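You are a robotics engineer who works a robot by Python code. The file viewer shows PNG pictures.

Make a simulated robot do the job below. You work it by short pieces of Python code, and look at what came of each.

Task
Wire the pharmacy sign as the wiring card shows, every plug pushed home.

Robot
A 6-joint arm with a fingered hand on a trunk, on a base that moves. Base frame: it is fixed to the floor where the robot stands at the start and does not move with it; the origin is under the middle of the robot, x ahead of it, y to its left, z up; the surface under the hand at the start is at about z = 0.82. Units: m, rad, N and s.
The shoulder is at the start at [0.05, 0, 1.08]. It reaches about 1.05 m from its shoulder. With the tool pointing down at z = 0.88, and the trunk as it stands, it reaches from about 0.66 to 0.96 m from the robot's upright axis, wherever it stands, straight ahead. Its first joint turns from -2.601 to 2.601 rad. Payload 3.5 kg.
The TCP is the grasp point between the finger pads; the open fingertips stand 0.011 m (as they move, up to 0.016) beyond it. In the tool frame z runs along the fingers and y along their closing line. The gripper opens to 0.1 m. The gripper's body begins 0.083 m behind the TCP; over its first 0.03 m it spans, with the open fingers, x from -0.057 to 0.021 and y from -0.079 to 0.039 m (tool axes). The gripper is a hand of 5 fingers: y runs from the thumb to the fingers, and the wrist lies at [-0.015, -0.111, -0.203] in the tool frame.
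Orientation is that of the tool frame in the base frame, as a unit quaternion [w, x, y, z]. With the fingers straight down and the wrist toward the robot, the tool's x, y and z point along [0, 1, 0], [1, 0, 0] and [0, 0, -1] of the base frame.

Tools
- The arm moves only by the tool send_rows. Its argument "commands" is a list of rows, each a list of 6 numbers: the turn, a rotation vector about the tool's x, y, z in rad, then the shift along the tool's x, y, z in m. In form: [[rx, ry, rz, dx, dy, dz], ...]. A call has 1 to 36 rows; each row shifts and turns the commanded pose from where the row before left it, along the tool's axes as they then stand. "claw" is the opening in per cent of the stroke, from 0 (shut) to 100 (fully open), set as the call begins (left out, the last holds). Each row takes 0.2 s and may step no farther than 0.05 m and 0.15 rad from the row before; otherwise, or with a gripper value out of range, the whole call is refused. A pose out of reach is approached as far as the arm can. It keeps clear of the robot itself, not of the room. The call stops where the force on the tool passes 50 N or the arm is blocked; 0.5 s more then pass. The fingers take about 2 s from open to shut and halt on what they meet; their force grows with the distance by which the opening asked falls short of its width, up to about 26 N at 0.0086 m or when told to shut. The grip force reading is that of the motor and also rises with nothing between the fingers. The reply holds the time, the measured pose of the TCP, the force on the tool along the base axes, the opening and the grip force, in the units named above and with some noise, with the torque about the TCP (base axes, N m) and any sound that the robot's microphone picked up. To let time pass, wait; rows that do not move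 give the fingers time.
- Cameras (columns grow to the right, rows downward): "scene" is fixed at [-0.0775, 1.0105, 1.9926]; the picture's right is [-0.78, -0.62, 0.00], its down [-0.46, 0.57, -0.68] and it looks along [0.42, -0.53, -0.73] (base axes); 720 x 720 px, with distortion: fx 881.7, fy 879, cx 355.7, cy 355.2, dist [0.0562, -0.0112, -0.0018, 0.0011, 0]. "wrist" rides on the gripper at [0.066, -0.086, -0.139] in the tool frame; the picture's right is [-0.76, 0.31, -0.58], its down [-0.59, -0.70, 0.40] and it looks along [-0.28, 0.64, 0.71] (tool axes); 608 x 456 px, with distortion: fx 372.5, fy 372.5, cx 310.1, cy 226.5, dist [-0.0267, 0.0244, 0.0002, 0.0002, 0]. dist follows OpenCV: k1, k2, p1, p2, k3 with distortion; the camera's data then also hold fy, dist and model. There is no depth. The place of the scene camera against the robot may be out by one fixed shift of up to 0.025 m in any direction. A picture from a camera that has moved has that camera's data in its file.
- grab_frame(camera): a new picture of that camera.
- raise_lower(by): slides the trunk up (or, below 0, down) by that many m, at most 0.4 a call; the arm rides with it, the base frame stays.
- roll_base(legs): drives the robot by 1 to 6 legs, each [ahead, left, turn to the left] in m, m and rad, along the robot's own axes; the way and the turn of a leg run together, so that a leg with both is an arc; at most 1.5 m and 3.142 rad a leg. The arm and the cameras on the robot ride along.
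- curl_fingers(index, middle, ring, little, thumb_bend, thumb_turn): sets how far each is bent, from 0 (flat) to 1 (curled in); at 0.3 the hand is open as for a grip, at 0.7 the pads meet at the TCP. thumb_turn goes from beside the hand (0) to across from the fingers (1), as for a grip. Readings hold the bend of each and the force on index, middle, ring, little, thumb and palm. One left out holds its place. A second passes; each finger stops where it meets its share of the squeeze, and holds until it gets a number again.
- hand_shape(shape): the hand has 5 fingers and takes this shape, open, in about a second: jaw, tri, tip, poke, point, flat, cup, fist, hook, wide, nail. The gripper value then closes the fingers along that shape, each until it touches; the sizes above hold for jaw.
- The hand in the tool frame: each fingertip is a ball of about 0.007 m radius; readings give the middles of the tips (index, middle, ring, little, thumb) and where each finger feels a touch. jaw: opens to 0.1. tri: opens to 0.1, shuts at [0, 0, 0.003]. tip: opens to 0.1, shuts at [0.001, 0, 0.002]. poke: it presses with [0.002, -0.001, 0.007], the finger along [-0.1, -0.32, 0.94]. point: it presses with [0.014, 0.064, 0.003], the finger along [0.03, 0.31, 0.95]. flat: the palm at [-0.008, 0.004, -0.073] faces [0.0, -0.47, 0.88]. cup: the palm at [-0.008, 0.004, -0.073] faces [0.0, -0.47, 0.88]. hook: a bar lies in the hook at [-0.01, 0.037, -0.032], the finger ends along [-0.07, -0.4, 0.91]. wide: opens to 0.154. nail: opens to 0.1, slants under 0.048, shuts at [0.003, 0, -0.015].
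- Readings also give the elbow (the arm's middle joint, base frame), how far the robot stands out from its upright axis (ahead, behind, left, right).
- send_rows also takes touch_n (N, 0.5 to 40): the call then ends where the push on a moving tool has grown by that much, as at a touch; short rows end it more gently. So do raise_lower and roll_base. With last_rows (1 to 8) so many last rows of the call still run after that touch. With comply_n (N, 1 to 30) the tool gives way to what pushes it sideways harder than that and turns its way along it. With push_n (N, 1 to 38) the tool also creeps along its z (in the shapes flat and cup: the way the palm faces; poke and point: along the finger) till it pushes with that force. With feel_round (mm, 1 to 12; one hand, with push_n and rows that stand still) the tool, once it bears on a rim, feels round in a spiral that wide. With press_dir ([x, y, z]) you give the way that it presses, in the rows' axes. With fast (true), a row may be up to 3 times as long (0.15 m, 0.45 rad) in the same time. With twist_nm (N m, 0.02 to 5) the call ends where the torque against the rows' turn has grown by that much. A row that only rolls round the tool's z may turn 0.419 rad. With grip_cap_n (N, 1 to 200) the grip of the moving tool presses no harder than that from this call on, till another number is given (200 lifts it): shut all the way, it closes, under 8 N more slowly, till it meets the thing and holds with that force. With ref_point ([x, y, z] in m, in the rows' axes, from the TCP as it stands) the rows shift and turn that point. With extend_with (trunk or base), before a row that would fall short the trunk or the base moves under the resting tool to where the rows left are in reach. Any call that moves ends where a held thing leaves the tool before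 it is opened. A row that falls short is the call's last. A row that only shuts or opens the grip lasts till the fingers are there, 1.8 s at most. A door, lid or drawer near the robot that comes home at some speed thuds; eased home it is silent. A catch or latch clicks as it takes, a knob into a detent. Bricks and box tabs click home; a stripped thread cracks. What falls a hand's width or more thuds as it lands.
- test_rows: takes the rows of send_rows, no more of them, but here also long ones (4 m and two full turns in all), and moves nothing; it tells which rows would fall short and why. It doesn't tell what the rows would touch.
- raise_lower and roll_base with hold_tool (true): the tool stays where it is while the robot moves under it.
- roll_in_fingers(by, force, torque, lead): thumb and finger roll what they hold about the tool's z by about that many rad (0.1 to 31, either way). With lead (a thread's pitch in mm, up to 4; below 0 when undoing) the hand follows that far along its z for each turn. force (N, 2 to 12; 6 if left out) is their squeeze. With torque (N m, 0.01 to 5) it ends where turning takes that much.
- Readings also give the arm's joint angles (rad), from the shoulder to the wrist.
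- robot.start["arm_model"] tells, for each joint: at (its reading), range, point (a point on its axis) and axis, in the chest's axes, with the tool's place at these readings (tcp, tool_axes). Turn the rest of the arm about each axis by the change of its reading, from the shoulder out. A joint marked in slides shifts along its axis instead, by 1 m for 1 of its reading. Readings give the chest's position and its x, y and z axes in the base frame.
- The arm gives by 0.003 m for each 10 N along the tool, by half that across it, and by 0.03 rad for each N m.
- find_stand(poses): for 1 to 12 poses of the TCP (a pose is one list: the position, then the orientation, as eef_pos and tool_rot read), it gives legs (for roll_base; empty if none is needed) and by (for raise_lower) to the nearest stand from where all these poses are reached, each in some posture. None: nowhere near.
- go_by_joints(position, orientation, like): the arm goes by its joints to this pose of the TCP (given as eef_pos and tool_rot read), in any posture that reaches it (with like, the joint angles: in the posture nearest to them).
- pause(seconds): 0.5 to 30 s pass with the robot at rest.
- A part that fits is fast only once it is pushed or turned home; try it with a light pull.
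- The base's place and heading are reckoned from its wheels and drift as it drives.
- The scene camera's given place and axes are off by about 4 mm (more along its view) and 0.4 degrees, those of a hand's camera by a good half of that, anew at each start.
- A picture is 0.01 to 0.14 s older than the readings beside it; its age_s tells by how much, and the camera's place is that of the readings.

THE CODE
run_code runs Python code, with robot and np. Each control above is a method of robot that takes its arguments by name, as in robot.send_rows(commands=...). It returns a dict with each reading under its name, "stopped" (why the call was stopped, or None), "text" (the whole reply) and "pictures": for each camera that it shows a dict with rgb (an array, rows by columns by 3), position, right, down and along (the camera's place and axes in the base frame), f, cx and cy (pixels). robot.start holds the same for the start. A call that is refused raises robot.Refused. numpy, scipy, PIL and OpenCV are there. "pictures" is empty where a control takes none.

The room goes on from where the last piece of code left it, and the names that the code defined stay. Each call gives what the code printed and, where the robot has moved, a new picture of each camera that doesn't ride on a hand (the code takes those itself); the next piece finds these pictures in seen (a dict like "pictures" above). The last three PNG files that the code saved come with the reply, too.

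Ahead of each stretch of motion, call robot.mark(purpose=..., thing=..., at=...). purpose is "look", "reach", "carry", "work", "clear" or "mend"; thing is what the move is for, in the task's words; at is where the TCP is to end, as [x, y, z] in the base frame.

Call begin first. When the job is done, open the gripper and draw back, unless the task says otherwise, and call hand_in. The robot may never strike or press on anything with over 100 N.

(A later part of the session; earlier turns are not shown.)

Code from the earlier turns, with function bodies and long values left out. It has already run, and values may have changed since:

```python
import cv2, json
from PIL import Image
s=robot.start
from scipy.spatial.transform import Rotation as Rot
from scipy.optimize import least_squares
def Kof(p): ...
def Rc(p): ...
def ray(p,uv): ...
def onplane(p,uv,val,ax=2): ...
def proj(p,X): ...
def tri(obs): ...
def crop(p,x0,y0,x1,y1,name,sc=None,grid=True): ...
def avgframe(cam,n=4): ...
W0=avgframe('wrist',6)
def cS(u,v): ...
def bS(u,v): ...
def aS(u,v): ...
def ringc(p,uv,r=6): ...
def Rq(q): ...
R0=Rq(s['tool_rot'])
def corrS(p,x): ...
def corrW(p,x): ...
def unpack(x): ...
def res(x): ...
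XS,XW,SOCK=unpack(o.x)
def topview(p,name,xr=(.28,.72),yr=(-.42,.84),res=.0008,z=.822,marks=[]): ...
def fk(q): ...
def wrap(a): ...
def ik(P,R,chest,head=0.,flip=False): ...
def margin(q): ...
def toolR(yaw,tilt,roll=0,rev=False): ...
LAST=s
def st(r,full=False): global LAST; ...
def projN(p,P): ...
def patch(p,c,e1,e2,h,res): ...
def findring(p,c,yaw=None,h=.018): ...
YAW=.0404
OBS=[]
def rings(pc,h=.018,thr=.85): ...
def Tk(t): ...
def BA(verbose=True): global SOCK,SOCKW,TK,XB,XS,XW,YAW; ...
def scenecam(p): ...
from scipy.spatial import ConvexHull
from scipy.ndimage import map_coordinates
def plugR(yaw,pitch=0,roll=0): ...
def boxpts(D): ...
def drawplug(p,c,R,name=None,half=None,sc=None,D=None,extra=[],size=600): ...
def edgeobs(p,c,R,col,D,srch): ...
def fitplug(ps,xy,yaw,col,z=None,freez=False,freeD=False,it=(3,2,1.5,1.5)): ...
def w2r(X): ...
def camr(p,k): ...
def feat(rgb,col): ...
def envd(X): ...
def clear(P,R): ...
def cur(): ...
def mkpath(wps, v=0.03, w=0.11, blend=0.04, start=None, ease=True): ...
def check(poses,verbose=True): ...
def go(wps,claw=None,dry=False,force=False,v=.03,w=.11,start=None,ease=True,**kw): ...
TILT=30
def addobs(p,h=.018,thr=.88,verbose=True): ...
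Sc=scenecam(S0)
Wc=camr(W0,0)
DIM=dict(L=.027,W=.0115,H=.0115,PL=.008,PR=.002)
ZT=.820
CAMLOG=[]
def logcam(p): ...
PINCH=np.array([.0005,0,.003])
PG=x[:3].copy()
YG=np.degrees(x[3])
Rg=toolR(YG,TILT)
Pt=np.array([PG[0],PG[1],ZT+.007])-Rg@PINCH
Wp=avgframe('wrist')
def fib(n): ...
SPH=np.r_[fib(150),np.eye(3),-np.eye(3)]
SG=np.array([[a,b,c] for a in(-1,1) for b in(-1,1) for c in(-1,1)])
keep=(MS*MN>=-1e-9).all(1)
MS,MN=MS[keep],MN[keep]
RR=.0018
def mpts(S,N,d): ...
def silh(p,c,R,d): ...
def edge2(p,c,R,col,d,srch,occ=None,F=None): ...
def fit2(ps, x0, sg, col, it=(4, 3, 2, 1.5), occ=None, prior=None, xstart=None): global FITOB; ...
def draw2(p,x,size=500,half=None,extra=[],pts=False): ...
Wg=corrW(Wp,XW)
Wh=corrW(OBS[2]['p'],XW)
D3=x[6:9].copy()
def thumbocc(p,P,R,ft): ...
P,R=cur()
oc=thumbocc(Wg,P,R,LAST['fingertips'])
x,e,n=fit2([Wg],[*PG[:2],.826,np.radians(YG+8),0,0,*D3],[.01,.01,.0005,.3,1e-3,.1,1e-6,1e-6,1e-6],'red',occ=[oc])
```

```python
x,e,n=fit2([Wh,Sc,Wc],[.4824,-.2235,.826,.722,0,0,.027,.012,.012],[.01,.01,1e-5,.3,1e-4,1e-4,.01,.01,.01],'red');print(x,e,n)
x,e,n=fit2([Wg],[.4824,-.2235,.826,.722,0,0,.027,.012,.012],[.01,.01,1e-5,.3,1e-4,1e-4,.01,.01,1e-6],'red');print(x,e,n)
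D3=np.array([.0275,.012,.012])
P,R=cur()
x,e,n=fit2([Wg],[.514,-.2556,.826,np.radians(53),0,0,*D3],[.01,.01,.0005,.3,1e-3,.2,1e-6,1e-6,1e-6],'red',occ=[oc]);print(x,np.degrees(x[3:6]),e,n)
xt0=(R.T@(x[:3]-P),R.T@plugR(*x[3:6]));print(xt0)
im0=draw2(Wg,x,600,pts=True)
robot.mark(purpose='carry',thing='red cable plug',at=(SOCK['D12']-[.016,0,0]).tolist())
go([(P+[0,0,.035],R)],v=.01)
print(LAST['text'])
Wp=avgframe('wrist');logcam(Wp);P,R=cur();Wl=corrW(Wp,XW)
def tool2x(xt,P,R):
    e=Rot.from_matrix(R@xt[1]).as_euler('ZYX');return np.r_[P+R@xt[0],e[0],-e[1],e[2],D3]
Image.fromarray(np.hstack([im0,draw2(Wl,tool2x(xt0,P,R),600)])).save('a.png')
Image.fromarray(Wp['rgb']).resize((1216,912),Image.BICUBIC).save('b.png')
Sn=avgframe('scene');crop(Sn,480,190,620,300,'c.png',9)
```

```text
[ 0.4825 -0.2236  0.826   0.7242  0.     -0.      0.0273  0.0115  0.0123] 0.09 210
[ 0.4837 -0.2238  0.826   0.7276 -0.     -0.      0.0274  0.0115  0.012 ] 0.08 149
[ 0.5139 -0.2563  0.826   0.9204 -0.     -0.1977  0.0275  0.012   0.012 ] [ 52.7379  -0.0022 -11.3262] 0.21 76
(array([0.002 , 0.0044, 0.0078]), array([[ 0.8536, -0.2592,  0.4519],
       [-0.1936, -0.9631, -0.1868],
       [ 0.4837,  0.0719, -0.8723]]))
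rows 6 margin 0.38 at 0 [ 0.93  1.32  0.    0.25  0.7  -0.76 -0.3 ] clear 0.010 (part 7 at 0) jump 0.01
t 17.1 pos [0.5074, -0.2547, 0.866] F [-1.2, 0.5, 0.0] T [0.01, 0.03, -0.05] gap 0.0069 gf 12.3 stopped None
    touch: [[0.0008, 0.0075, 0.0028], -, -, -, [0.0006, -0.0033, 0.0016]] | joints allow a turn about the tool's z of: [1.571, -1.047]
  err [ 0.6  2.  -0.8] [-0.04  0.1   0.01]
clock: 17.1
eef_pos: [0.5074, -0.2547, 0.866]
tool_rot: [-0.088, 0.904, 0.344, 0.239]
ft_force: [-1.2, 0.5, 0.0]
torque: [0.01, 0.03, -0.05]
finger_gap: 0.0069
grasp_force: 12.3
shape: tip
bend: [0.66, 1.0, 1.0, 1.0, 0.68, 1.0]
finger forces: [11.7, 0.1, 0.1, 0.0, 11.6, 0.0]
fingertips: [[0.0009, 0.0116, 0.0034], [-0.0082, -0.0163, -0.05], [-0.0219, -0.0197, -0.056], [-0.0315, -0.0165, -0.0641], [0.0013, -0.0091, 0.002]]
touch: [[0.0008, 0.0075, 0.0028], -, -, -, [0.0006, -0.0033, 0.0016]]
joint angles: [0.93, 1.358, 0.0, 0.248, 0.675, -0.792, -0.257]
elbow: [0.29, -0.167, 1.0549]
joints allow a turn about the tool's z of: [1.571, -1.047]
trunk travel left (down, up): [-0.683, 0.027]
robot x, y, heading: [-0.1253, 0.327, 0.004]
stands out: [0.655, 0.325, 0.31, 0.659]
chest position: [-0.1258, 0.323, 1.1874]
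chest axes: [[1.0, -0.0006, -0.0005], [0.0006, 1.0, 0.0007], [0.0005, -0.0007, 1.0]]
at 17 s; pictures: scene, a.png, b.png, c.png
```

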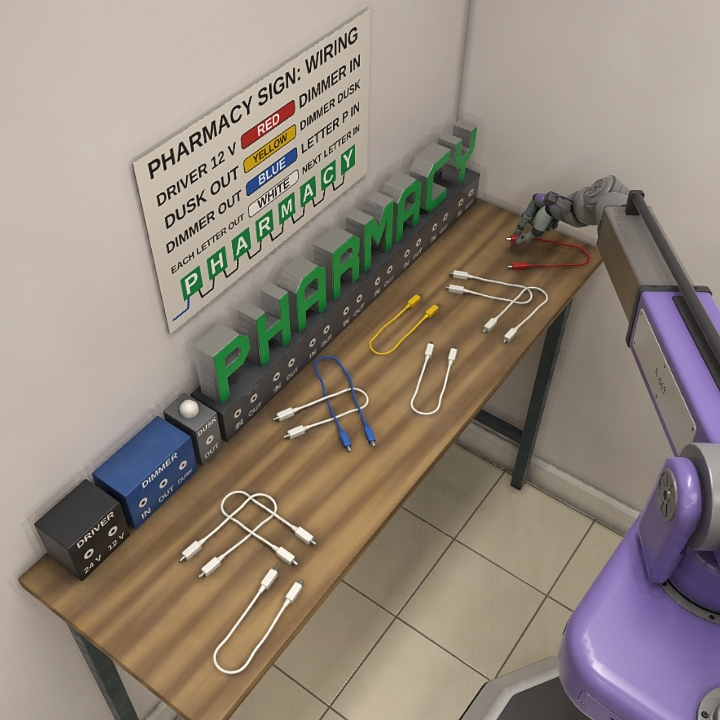

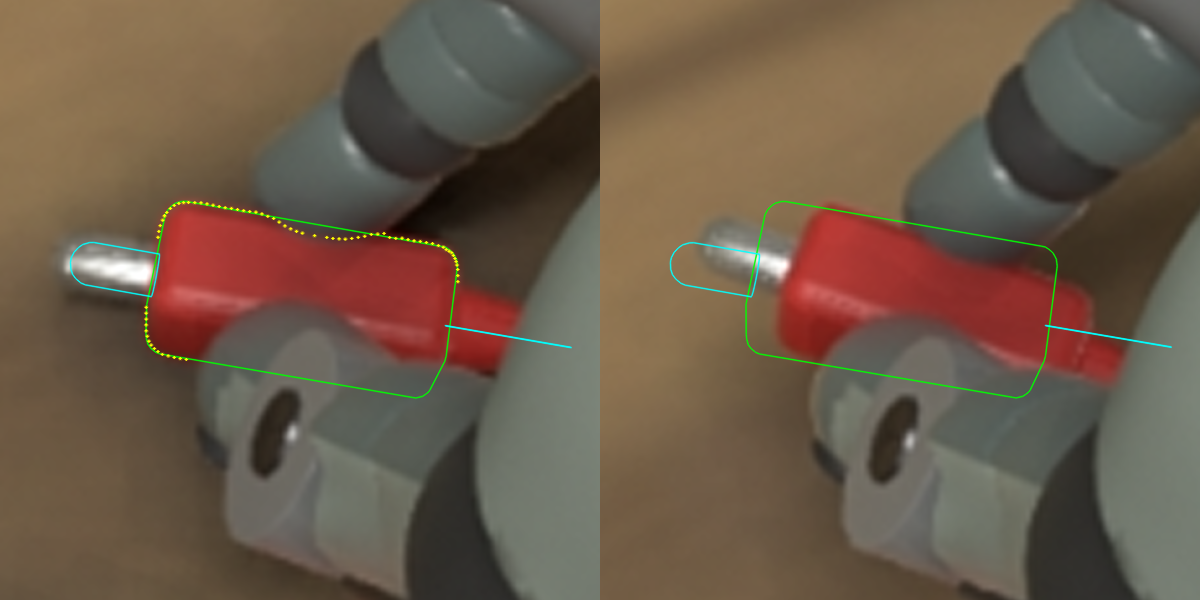

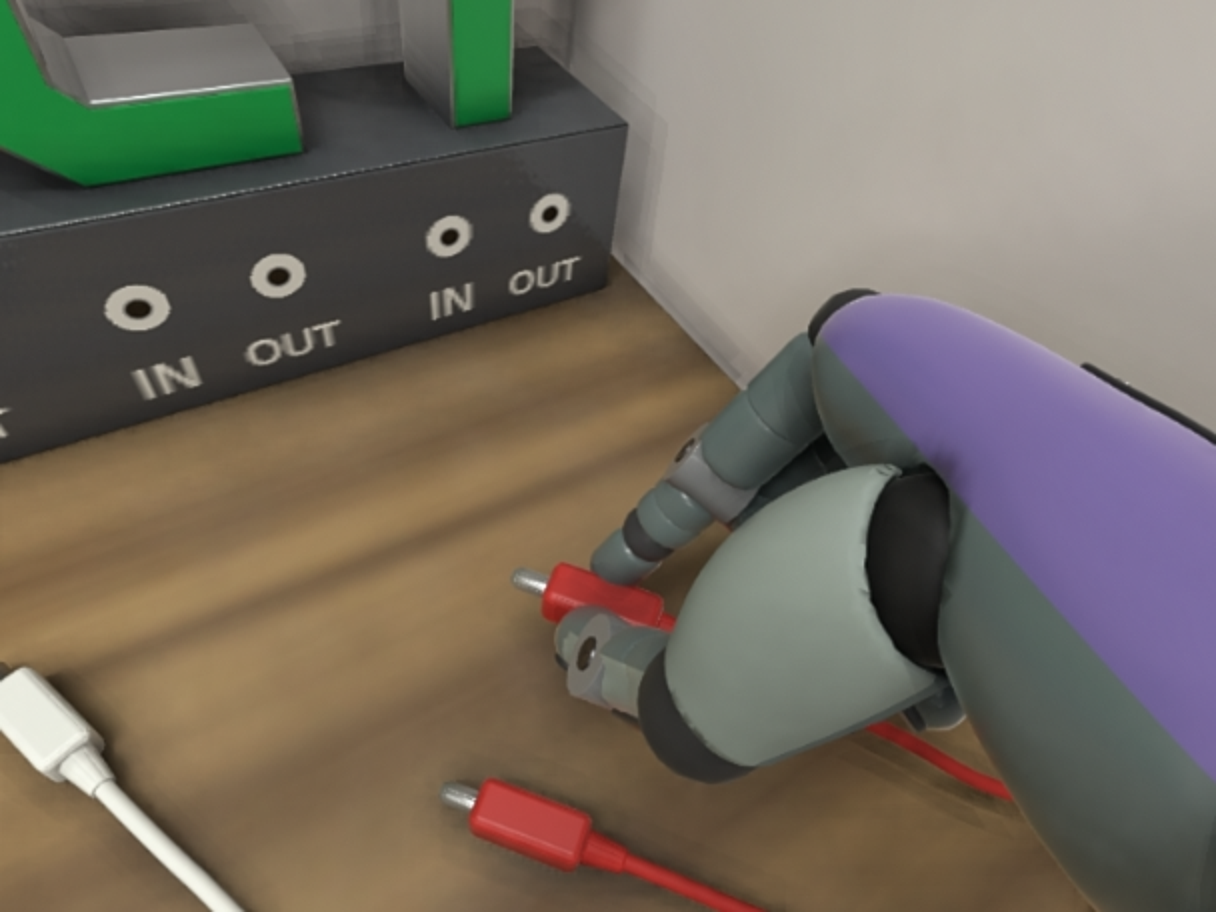

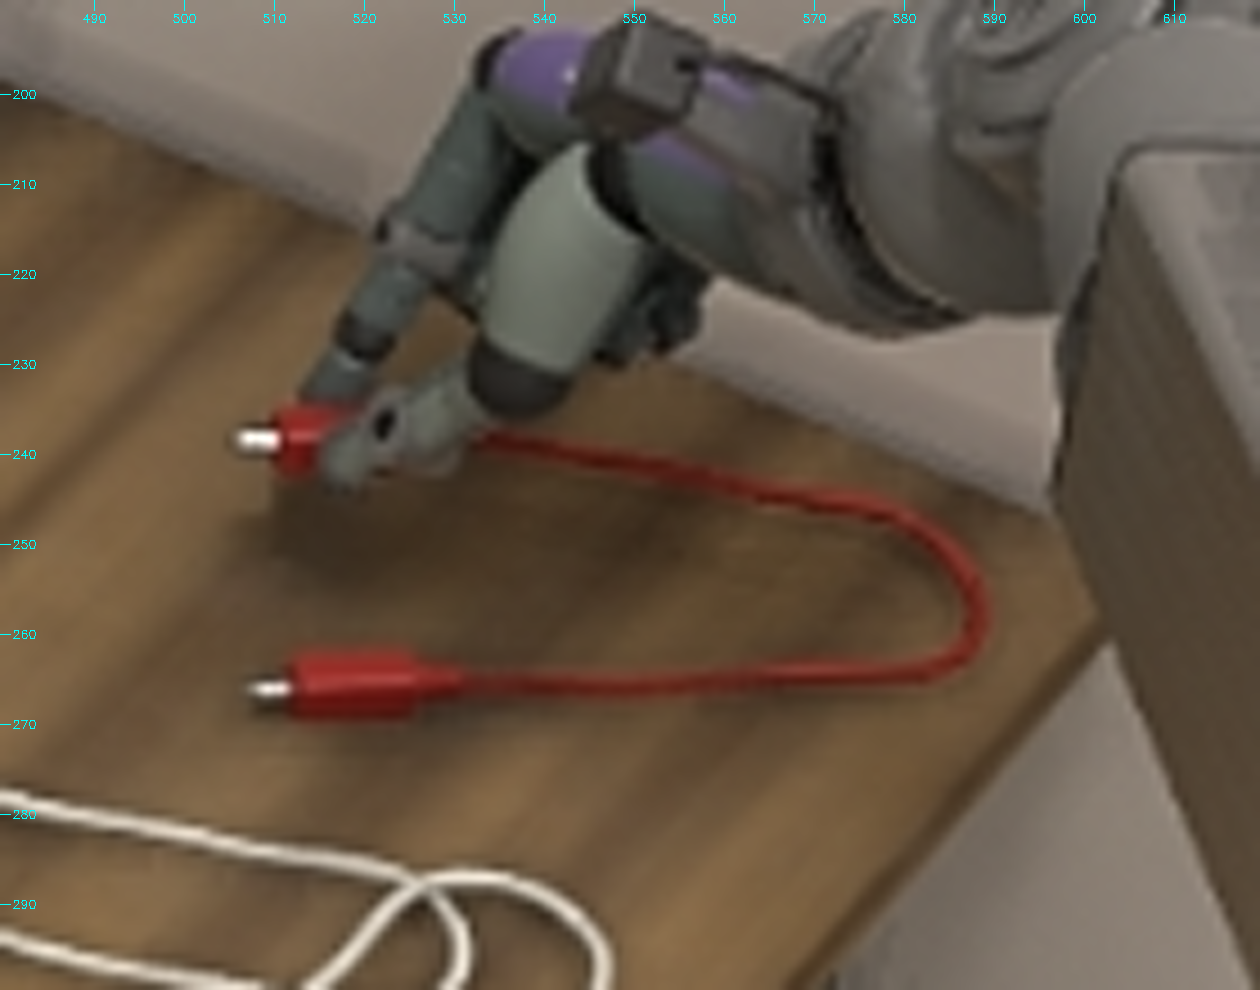

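```python
import re
def touches(r=None):
    r=r or LAST;l=[a for a in r['text'].split('\n') if a.startswith('touch')]
    return eval(re.sub(r'-(?=\s*[,\]])','None',l[0].split(':',1)[1])) if l else [None]*5
def camtool():
    c=np.mean(CAMLOG,0);return c[:3],Rot.from_rotvec(c[3:]).as_matrix()
def pose_from_cam(p):
    c,Rct=camtool();R=Rc(p)@Rct.T;return p['position']-R@c,R
def inhand(Wraw,col,Sraw=None,xt=None,name='a.png',pw=.12):
    Wl=corrW(Wraw,XW);P,R=pose_from_cam(Wraw);t=touches();ft=LAST['fingertips']
    ti,tt=np.array(t[0]),np.array(t[4]);mid=(ti+tt)/2
    xt=xt or (mid+[-.001,0,.003],toolR(0,TILT).T)
    x0=tool2x(xt,P,R)
    def prior(x):
        c=R.T@(x[:3]-P);M=R.T@plugR(*x[3:6])
        return np.array([(mid-c)@M[:,1]/.0004,M[1,0]/.04,M[1,2]/.12])
    ps=[Wl];occ=[thumbocc(Wl,P,R,ft)]
    if Sraw is not None:
        Sl=scenecam(Sraw)
    x,e,n=fit2(ps,x0,[.004]*3+[.2,pw,.3]+[1e-6]*3,col,it=(6,4,3,2,1.5),occ=occ,prior=prior)
    xt=(R.T@(x[:3]-P),R.T@plugR(*x[3:6]));M=toolR(0,TILT)@xt[1];e3=np.degrees(Rot.from_matrix(M).as_euler('ZYX'))*[1,-1,1]
    print('in hand c',xt[0]*1000,'yaw,pitch,roll',e3.round(1),'fit',e,n,'mid',mid*1000)
    ims=[draw2(Wl,x,600,pts=True)]+([draw2(Sl,x,600)] if Sraw is not None else [])
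    if name:Image.fromarray(np.hstack(ims)).save(name)
    return xt
DIM['PL']=.0088;DIM['PR']=.0022;D3=np.array([.0274,.0117,.0117])
xt=inhand(Wp,'red',Sn)
P,R=cur()
wps=[([.49,-.26,1.0],toolR(35,30)),([.48,-.24,1.22],toolR(25,30)),([.50,.2,1.24],toolR(15,30)),([.52,.70,1.22],toolR(10,30))]
go(wps,dry=True)
go(wps,v=.04)
print(LAST['finger forces'])
Wp=avgframe('wrist');logcam(Wp);Sn=avgframe('scene');xt1=inhand(Wp,'red',Sn,xt,'b.png')
Image.fromarray(Wp['rgb']).resize((1216,912),Image.BICUBIC).save('c.png')
```

```text
in hand c [-0.17    2.6903  5.78  ] yaw,pitch,roll [-1.3 -1.9 -4.9] fit 0.18 74 mid [0.7 2.1 2.2]
rows 46 margin 0.05 at 28 [ 0.03  2.03  0.    0.01 -0.49 -1.38  1.39] clear 0.038 (part 4 at 2) jump 0.07
rows 35 margin 0.05 at 21 [ 0.04  2.03  0.    0.01 -0.49 -1.38  1.38] clear 0.038 (part 4 at 2) jump 0.09
t 25.4 pos [0.5137, 0.6962, 1.2219] F [0.0, -0.2, -0.1] T [-0.02, -0.01, 0.01] gap 0.0056 gf 11.8 stopped None
    touch: [[0.0011, 0.007, 0.0028], -, -, -, [0.0009, -0.005, 0.0032]] | joints allow a turn about the tool's z of: [0.524, -4.538]
  err [-6.3 -3.8  1.9] [ 0.18 -0.26  0.5 ]
[11.6, 0.0, 0.0, 0.1, 11.5, 0.0]
in hand c [0.6878 2.0221 6.6614] yaw,pitch,roll [-4.4  1.1 -6.1] fit 0.17 77 mid [1. 1. 3.]
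at 26 s; pictures: scene, a.png, b.png, c.png
```

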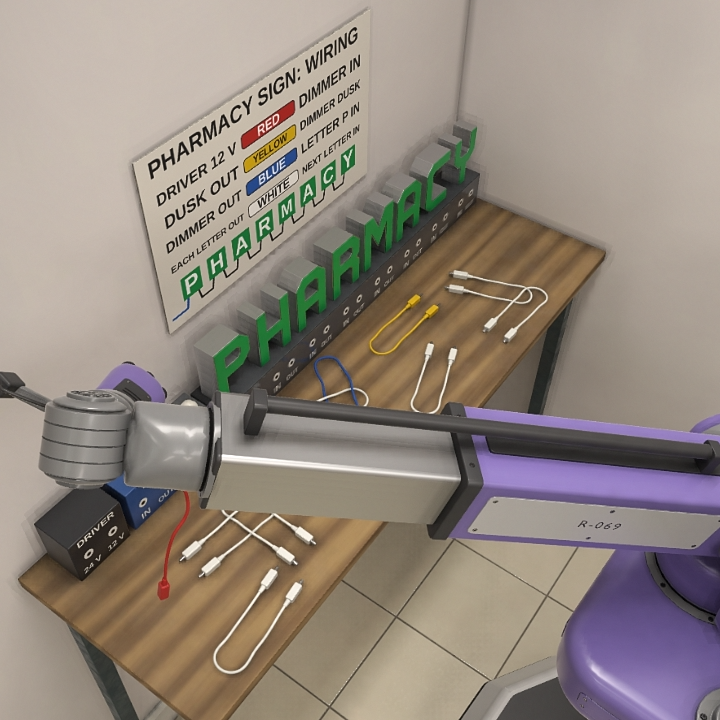

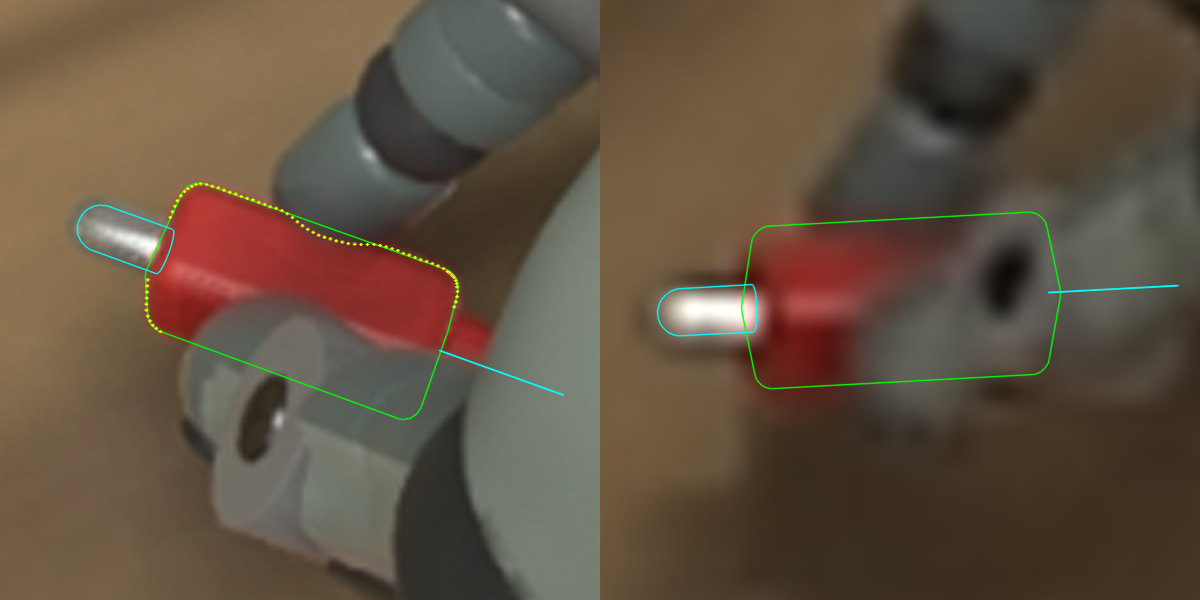

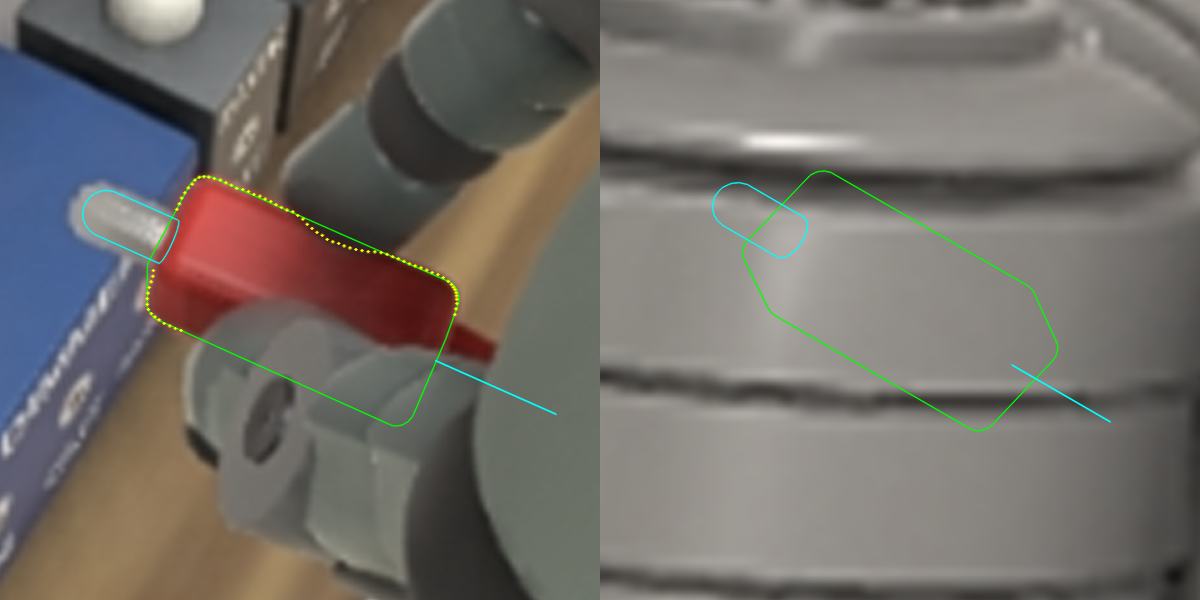

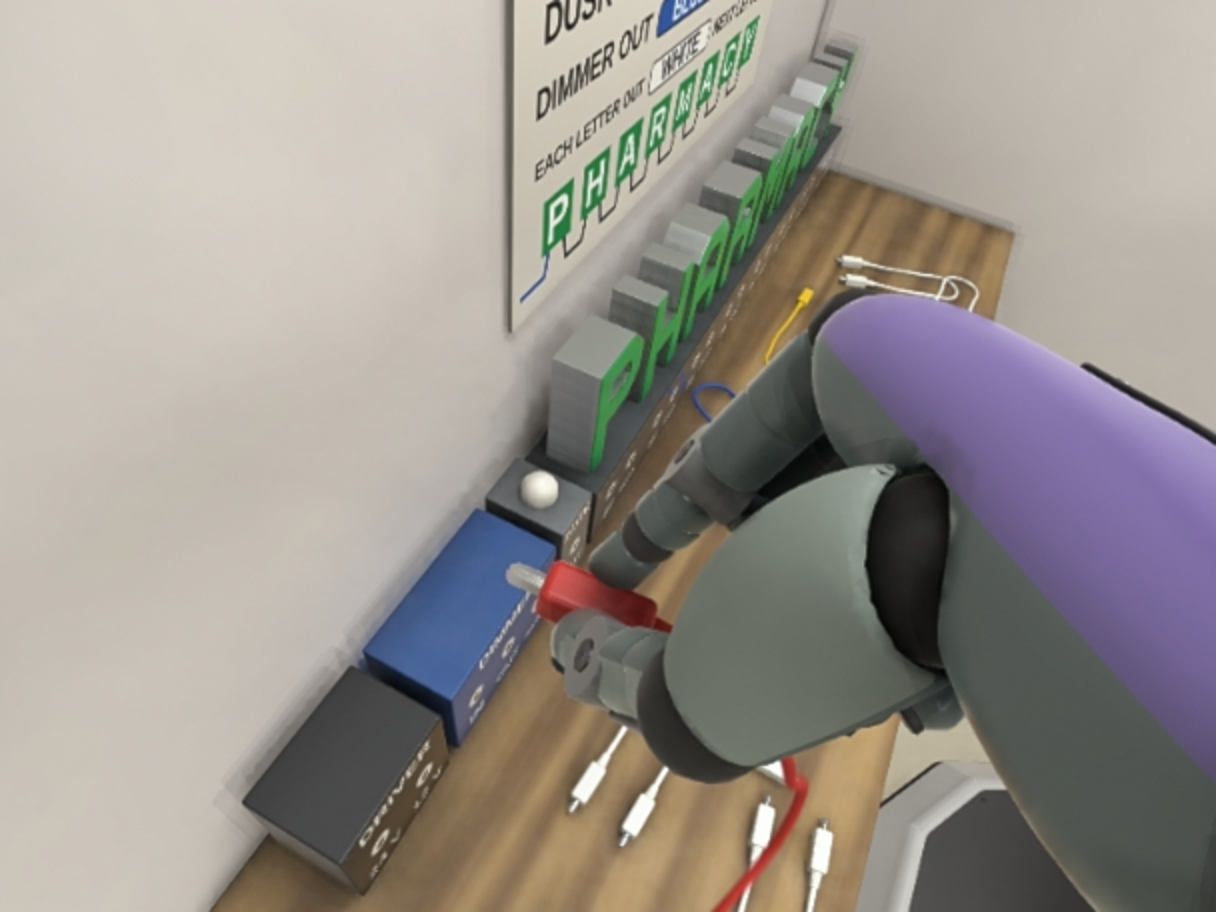

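```python
Sl=scenecam(Sn);Wl=corrW(Wp,XW)
for z in(.86,.9,.94,.98,1.02):print(z,onplane(Sl,(163,590),z),projN(Wl,onplane(Sl,(163,590),z)))
for uv in [(187,495),(187,510),(180,527),(172,541),(166,565)]:
    for z in np.arange(.9,1.2,.03):
        X=onplane(Sl,uv,z);u=projN(Wl,X)
        if 340<u[0]<420 and 370<u[1]<470:print(uv,X,u)
crop(Sn,120,470,260,620,'a.png',8)
```

```text
0.86 [0.4984 0.6961 0.86  ] [285.2891 456.3719]
0.9 [0.478  0.7069 0.9   ] [298.6944 470.8763]
0.94 [0.4576 0.7176 0.94  ] [315.2027 488.7715]
0.98 [0.4372 0.7284 0.98  ] [336.0462 511.4506]
1.02 [0.4168 0.7392 1.02  ] [363.2422 541.2618]
(187, 495) [0.473  0.6402 1.05  ] [356.4619 371.9307]
(187, 495) [0.4553 0.6517 1.08  ] [378.7469 383.1412]
(187, 495) [0.4377 0.6633 1.11  ] [406.8302 397.2637]
(187, 510) [0.4743 0.6444 1.02  ] [346.6001 386.1887]
(187, 510) [0.4572 0.6555 1.05  ] [366.0352 397.3456]
(187, 510) [0.4401 0.6665 1.08  ] [390.088 411.151]
(180, 527) [0.4632 0.6672 1.02  ] [347.1486 415.5585]
(180, 527) [0.4465 0.6775 1.05  ] [367.6482 429.5284]
(180, 527) [0.4297 0.6879 1.08  ] [393.2346 446.9832]
(172, 541) [0.4565 0.6871 1.02  ] [344.5696 441.7702]
(172, 541) [0.44   0.6968 1.05  ] [365.8154 458.4895]
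at 26 s; pictures: a.png
```

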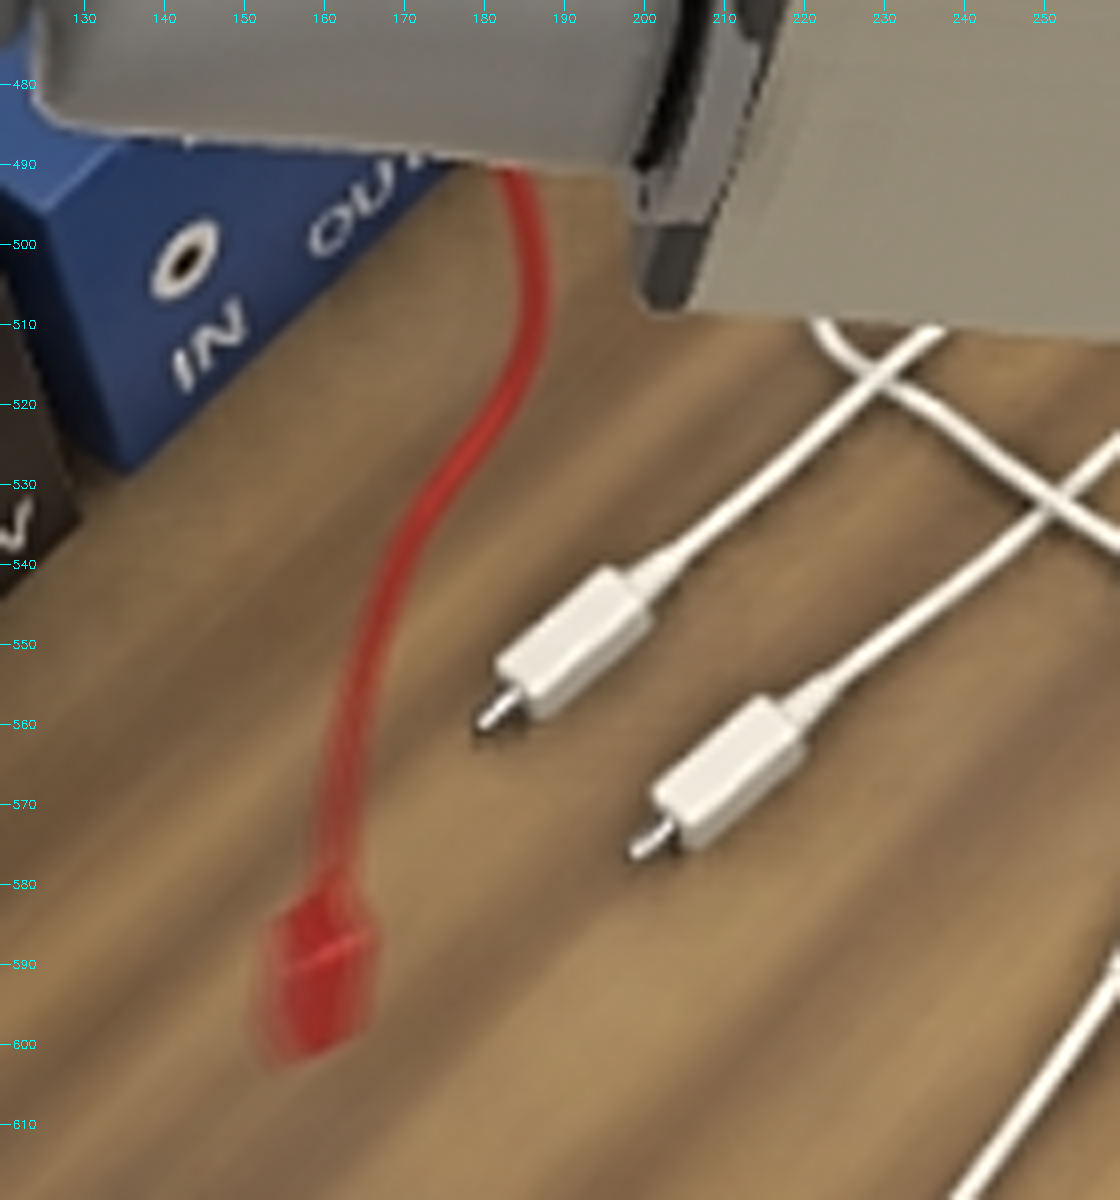

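```python
def axes():
    d=np.array([np.cos(YAW),np.sin(YAW),0]);return d,np.array([-d[1],d[0],0]),np.array([0,0,1.])
def sockpose(n,xt,gap,alignw=1.,off=(0,0)):
    # TCP pose that puts the pin's tip `gap` in front of the socket's face
    d,l,Z=axes();R=toolR(np.degrees(YAW),TILT);a=R@xt[1][:,0];k=np.cross(a,d)
    R=Rot.from_rotvec(k*alignw).as_matrix()@R
    tip=xt[0]+xt[1][:,0]*(D3[0]/2+DIM['PL'])
    return SOCK[n]-d*gap+l*off[0]+Z*off[1]-R@tip,R
Pp,Rp=sockpose('DimIN',xt,.02,0)
robot.mark(purpose='carry',thing='red cable plug to DIMMER IN',at=sockpose('DimIN',xt,-DIM['PL'],0)[0].tolist())
wps=[([.58,.735,1.13],toolR(8,30),.025),([.565,.73,1.08],toolR(6,30),.02),([.51,.70,.98],toolR(4,30),.025),(Pp+[-.03,.015,.035],Rp,.025),(Pp,Rp,.015)]
go(wps)
Wp=avgframe('wrist');logcam(Wp);Sn=avgframe('scene');Wl=addobs(Wp);xt=inhand(Wp,'red',Sn,xt,'b.png')
Image.fromarray(Wp['rgb']).resize((1216,912),Image.BICUBIC).save('c.png')
```

```text
rows 22 margin 0.23 at 0 [-0.79  1.86  0.    0.2  -0.83 -1.78  2.14] clear 0.047 (part 7 at 21) jump 0.03
t 31.1 pos [0.5778, 0.6196, 0.8707] F [-0.2, -0.2, 0.0] T [0.03, 0.01, 0.0] gap 0.0057 gf 11.8 stopped None
    touch: [[0.001, 0.0065, 0.0033], -, -, -, [0.0011, -0.0045, 0.003]] | joints allow a turn about the tool's z of: [0.698, -1.92]
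  err [-0.6105  0.1042 -0.0307] [-0.07  0.09  0.25]
{'D12': [2.8, -0.9], 'DimIN': [2.3, -1.0], 'DimOUT': [2.1, -1.1], 'DimDUSK': [1.8, -1.1]}
cost 7.0 n 153 XW [-0.0023 -0.0018  0.0003  0.0019 -0.0003  0.    ] row [0.6297 0.4126 0.0398 0.8652 0.0978 0.0399] T [ 0.0013 -0.0048 -0.0003] yaw 2.27
  sd [0.0008 0.0007 0.0014 0.0017 0.0015 0.0014 0.0015 0.0014 0.0021 0.0012]  last d [-0.0001  0.0001  0.0002 -0.0004 -0.      0.0001]
in hand c [0.4996 2.0919 6.962 ] yaw,pitch,roll [-3.   1.4 -5.7] fit 0.19 78 mid [1.05 1.   3.15]
at 31 s; pictures: scene, b.png, c.png
```

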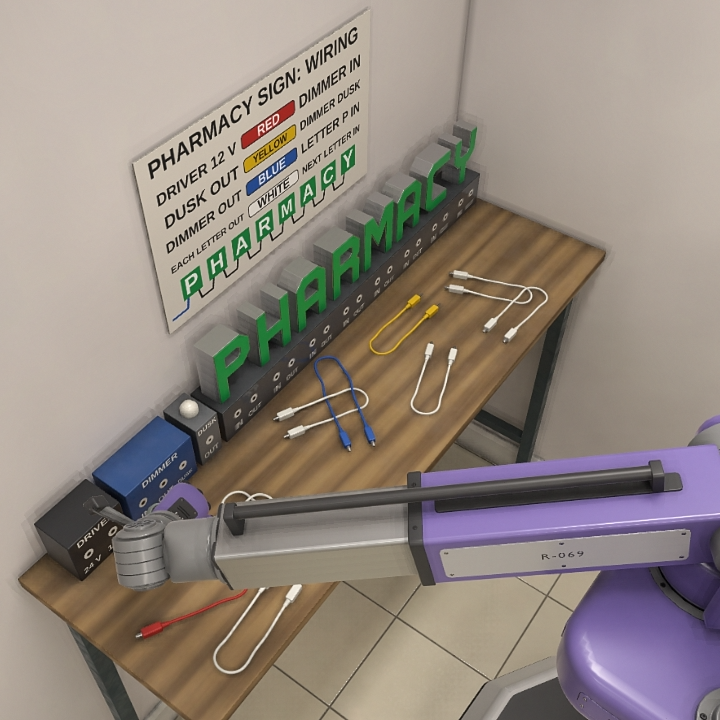

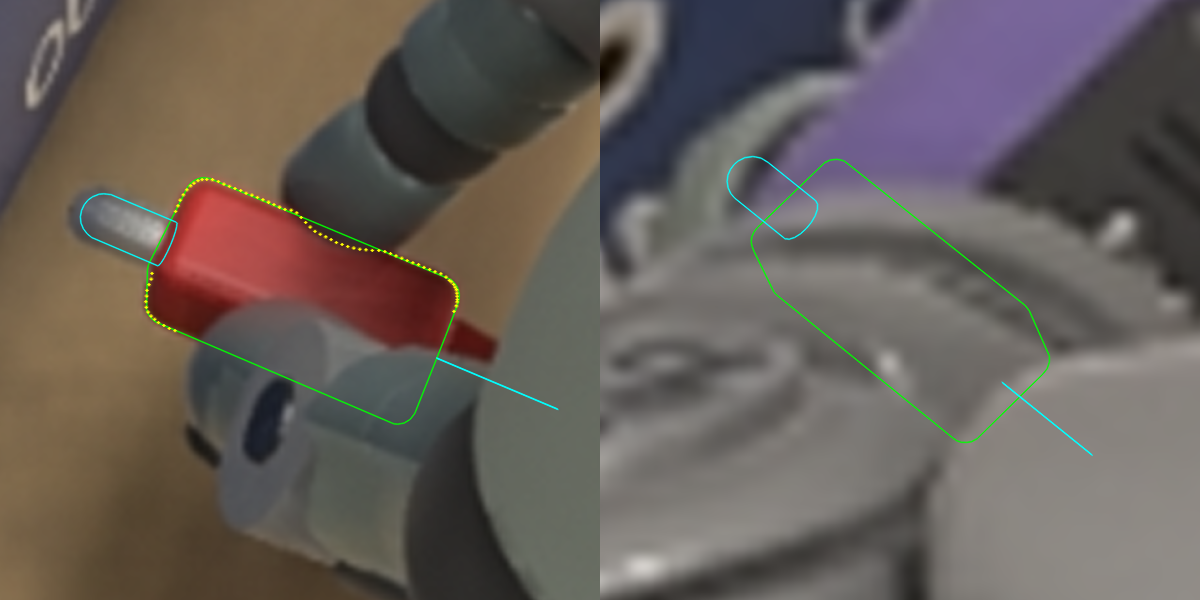

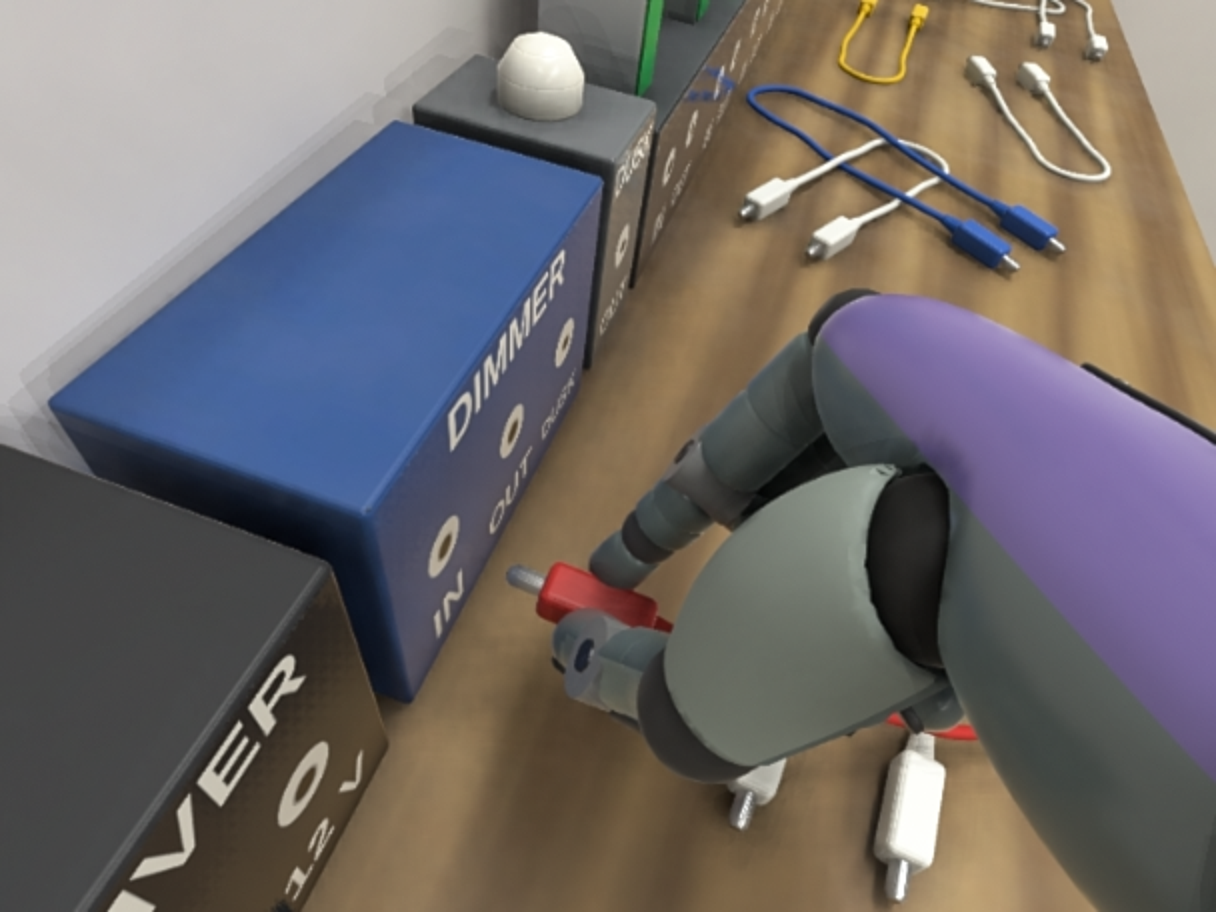

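```python
DIM['PL']=.010;DIM['PR']=.0026
def rawcur():return np.array(LAST['eef_pos'],float),Rq(np.array(LAST['tool_rot']))
LOGGED=[None]
def logcam(p):
    if LOGGED[0]==LAST['clock']:return
    LOGGED[0]=LAST['clock'];P,R=rawcur();CAMLOG.append(np.r_[R.T@(p['position']-P),Rot.from_matrix(R.T@Rc(p)).as_rotvec()])
def cur():
    p=robot.grab_frame(camera='wrist')['pictures']['wrist'];logcam(p);return pose_from_cam(p)
CAMLOG+= [np.r_[R0.T@(W0['position']-s['eef_pos']),Rot.from_matrix(R0.T@Rc(W0)).as_rotvec()]]
LOGGED[0]=LAST['clock']
print(np.array(CAMLOG),camtool()[0])
xt=inhand(Wp,'red',None,xt,None)
def tipstate(n,xt):
    P,R=cur();d,l,Z=axes();t=P+R@(xt[0]+xt[1][:,0]*(D3[0]/2+DIM['PL']))-SOCK[n];return np.array([t@d,t@l,t@Z])*1000
print('tip',tipstate('DimIN',xt))
Pa,Ra=sockpose('DimIN',xt,.005,.7)
robot.mark(purpose='work',thing='red plug into DIMMER IN',at=sockpose('DimIN',xt,-DIM['PL'],.7)[0].tolist())
go([(Pa,Ra)],v=.008);print('tip',tipstate('DimIN',xt))
Pb,Rb=sockpose('DimIN',xt,-.011,.7)
go([(Pb,Rb)],v=.002,ease=False,touch_n=4);print('tip',tipstate('DimIN',xt));print(LAST['fingertips'],LAST['finger forces'])
Wp=avgframe('wrist');P,R=cur();Wl=corrW(Wp,XW)
Image.fromarray(np.hstack([draw2(Wl,tool2x(xt,P,R),700,extra=[SOCK['DimIN']],half=70),draw2(Wl,tool2x(xt,P,R),700,half=170)])).save('a.png')
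```

```text
[[ 0.0665 -0.0863 -0.1405 -0.6608  0.794   2.4226]
 [ 0.0647 -0.0853 -0.1396 -0.6581  0.7905  2.4215]
 [ 0.0671 -0.0856 -0.1395 -0.6565  0.7904  2.4223]
 [ 0.0646 -0.0847 -0.1395 -0.6553  0.7931  2.4229]
 [ 0.0647 -0.0852 -0.1377 -0.6554  0.7958  2.4238]
 [ 0.0655 -0.0864 -0.1393 -0.6564  0.801   2.4232]
 [ 0.0643 -0.0868 -0.1398 -0.6577  0.7922  2.4234]] [ 0.0653 -0.0858 -0.1394]
in hand c [0.2031 2.044  7.1477] yaw,pitch,roll [-2.7  1.9 -5.7] fit 0.2 77 mid [1.05 1.   3.15]
tip [-17.1208   0.6311   0.5619]
rows 4 margin 0.50 at 0 [-0.64  1.35  0.    0.21 -0.82 -1.43  2.5 ] clear 0.043 (part 8 at 3) jump 0.02
t 33.0 pos [0.5898, 0.6183, 0.8706] F [0.0, 0.2, -1.0] T [0.0, -0.03, 0.04] gap 0.0058 gf 11.6 stopped None
    touch: [[0.0012, 0.0063, 0.0033], -, -, -, [0.001, -0.0053, 0.0021]] | joints allow a turn about the tool's z of: [0.698, -1.745]
  err [ 0.1826  1.2674 -1.2025] [ 0.3   0.01 -0.58]
tip [-4.9674  0.9422 -1.2223]
rows 9 margin 0.54 at 8 [-0.61  1.36  0.    0.22 -0.81 -1.4   2.44] clear 0.028 (part 8 at 8) jump 0.00
t 35.5 pos [0.5997, 0.6195, 0.8726] F [-1.3, -0.2, -0.7] T [0.01, -0.01, 0.0] gap 0.014 gf 21.6 stopped stopped in row 8: the force on the tool changed by as much as was asked; the commanded pose now lies on the row's line, as far along as the tool got
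    touch: [[0.0012, 0.0105, 0.0036], -, -, -, [0.0002, -0.002, 0.0021]] | joints allow a turn about the tool's z of: [0.873, -1.745] | stopped in row 8: the force on the tool changed by as much as was asked; the commanded pose now lies on the row's line, as far along as the tool got
  err [-5.5787  0.6521  0.0961] [0.25 0.1  0.05]
tip [5.4437 0.9205 0.0422]
[[0.0008, 0.0142, 0.003], [-0.0082, -0.0163, -0.05], [-0.0227, -0.0191, -0.056], [-0.0317, -0.0165, -0.063], [-0.0002, -0.0076, 0.0015]] [20.3, 0.0, 0.1, 0.1, 20.6, 0.1]
at 36 s; pictures: scene, a.png
```

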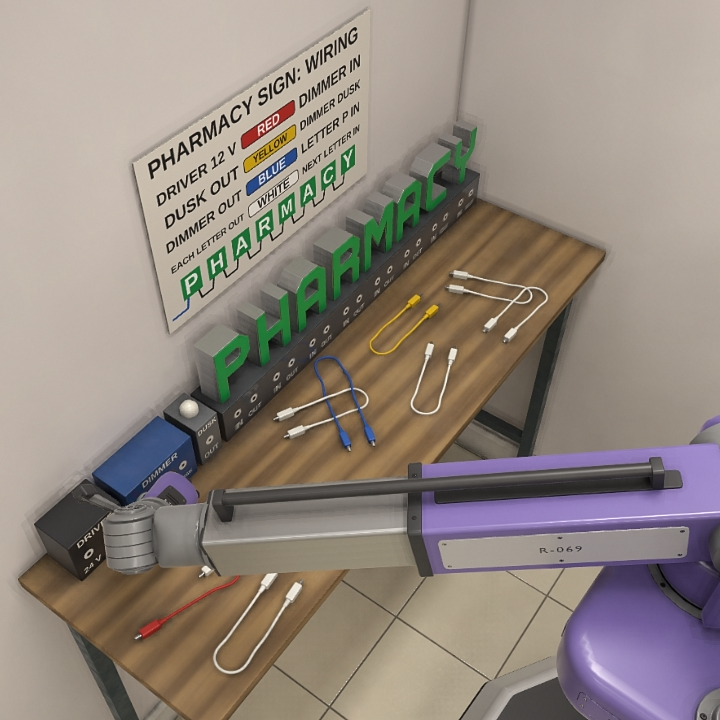

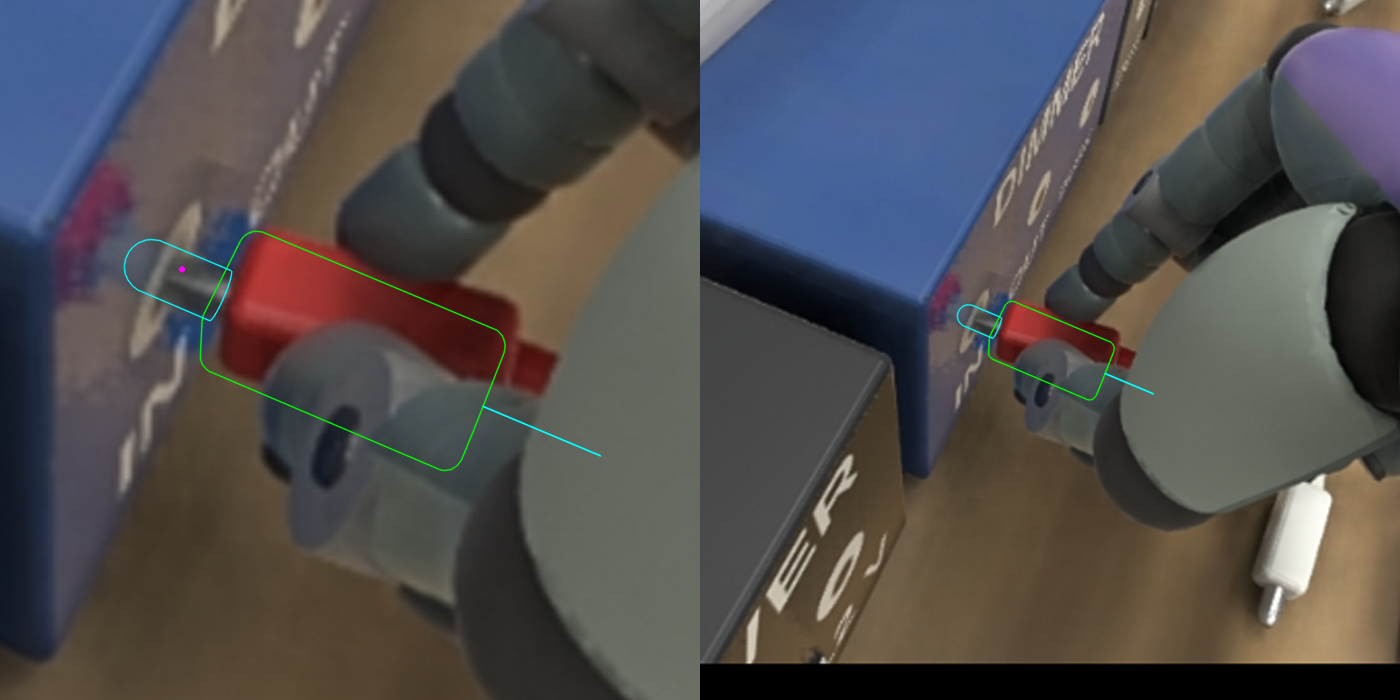

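```python
xt2=inhand(Wp,'red',None,xt,'a.png');print('tip',tipstate('DimIN',xt2))
P,R=cur();d,l,Z=axes();M=R@xt2[1];print('axis',M[:,0]@d,np.degrees([M[:,0]@l,M[:,0]@Z]),'centre',np.array([d,l,Z])@(P+R@xt2[0]-SOCK['DimIN'])*1000)
print({n:(uv-projN(Wl,SOCK[n])).round(1).tolist() for n,uv in rings(Wl,thr=.6).items()})
crop(Wp,225,245,345,345,'b.png',10)
```

```text
in hand c [-1.0775  4.3466  7.0992] yaw,pitch,roll [ 0.6 -3.2 -0.6] fit 0.17 73 mid [0.7  4.25 2.85]
tip [ 4.2785 -0.0251 -2.6233]
axis 0.9957860343461705 [ 2.5879 -4.5729] centre [-19.3217  -1.0956  -0.7318]
{'D12': [-3.5, 2.7], 'DimIN': [-3.0, 2.1], 'DimOUT': [-2.8, 2.0]}
at 36 s; pictures: a.png, b.png
```

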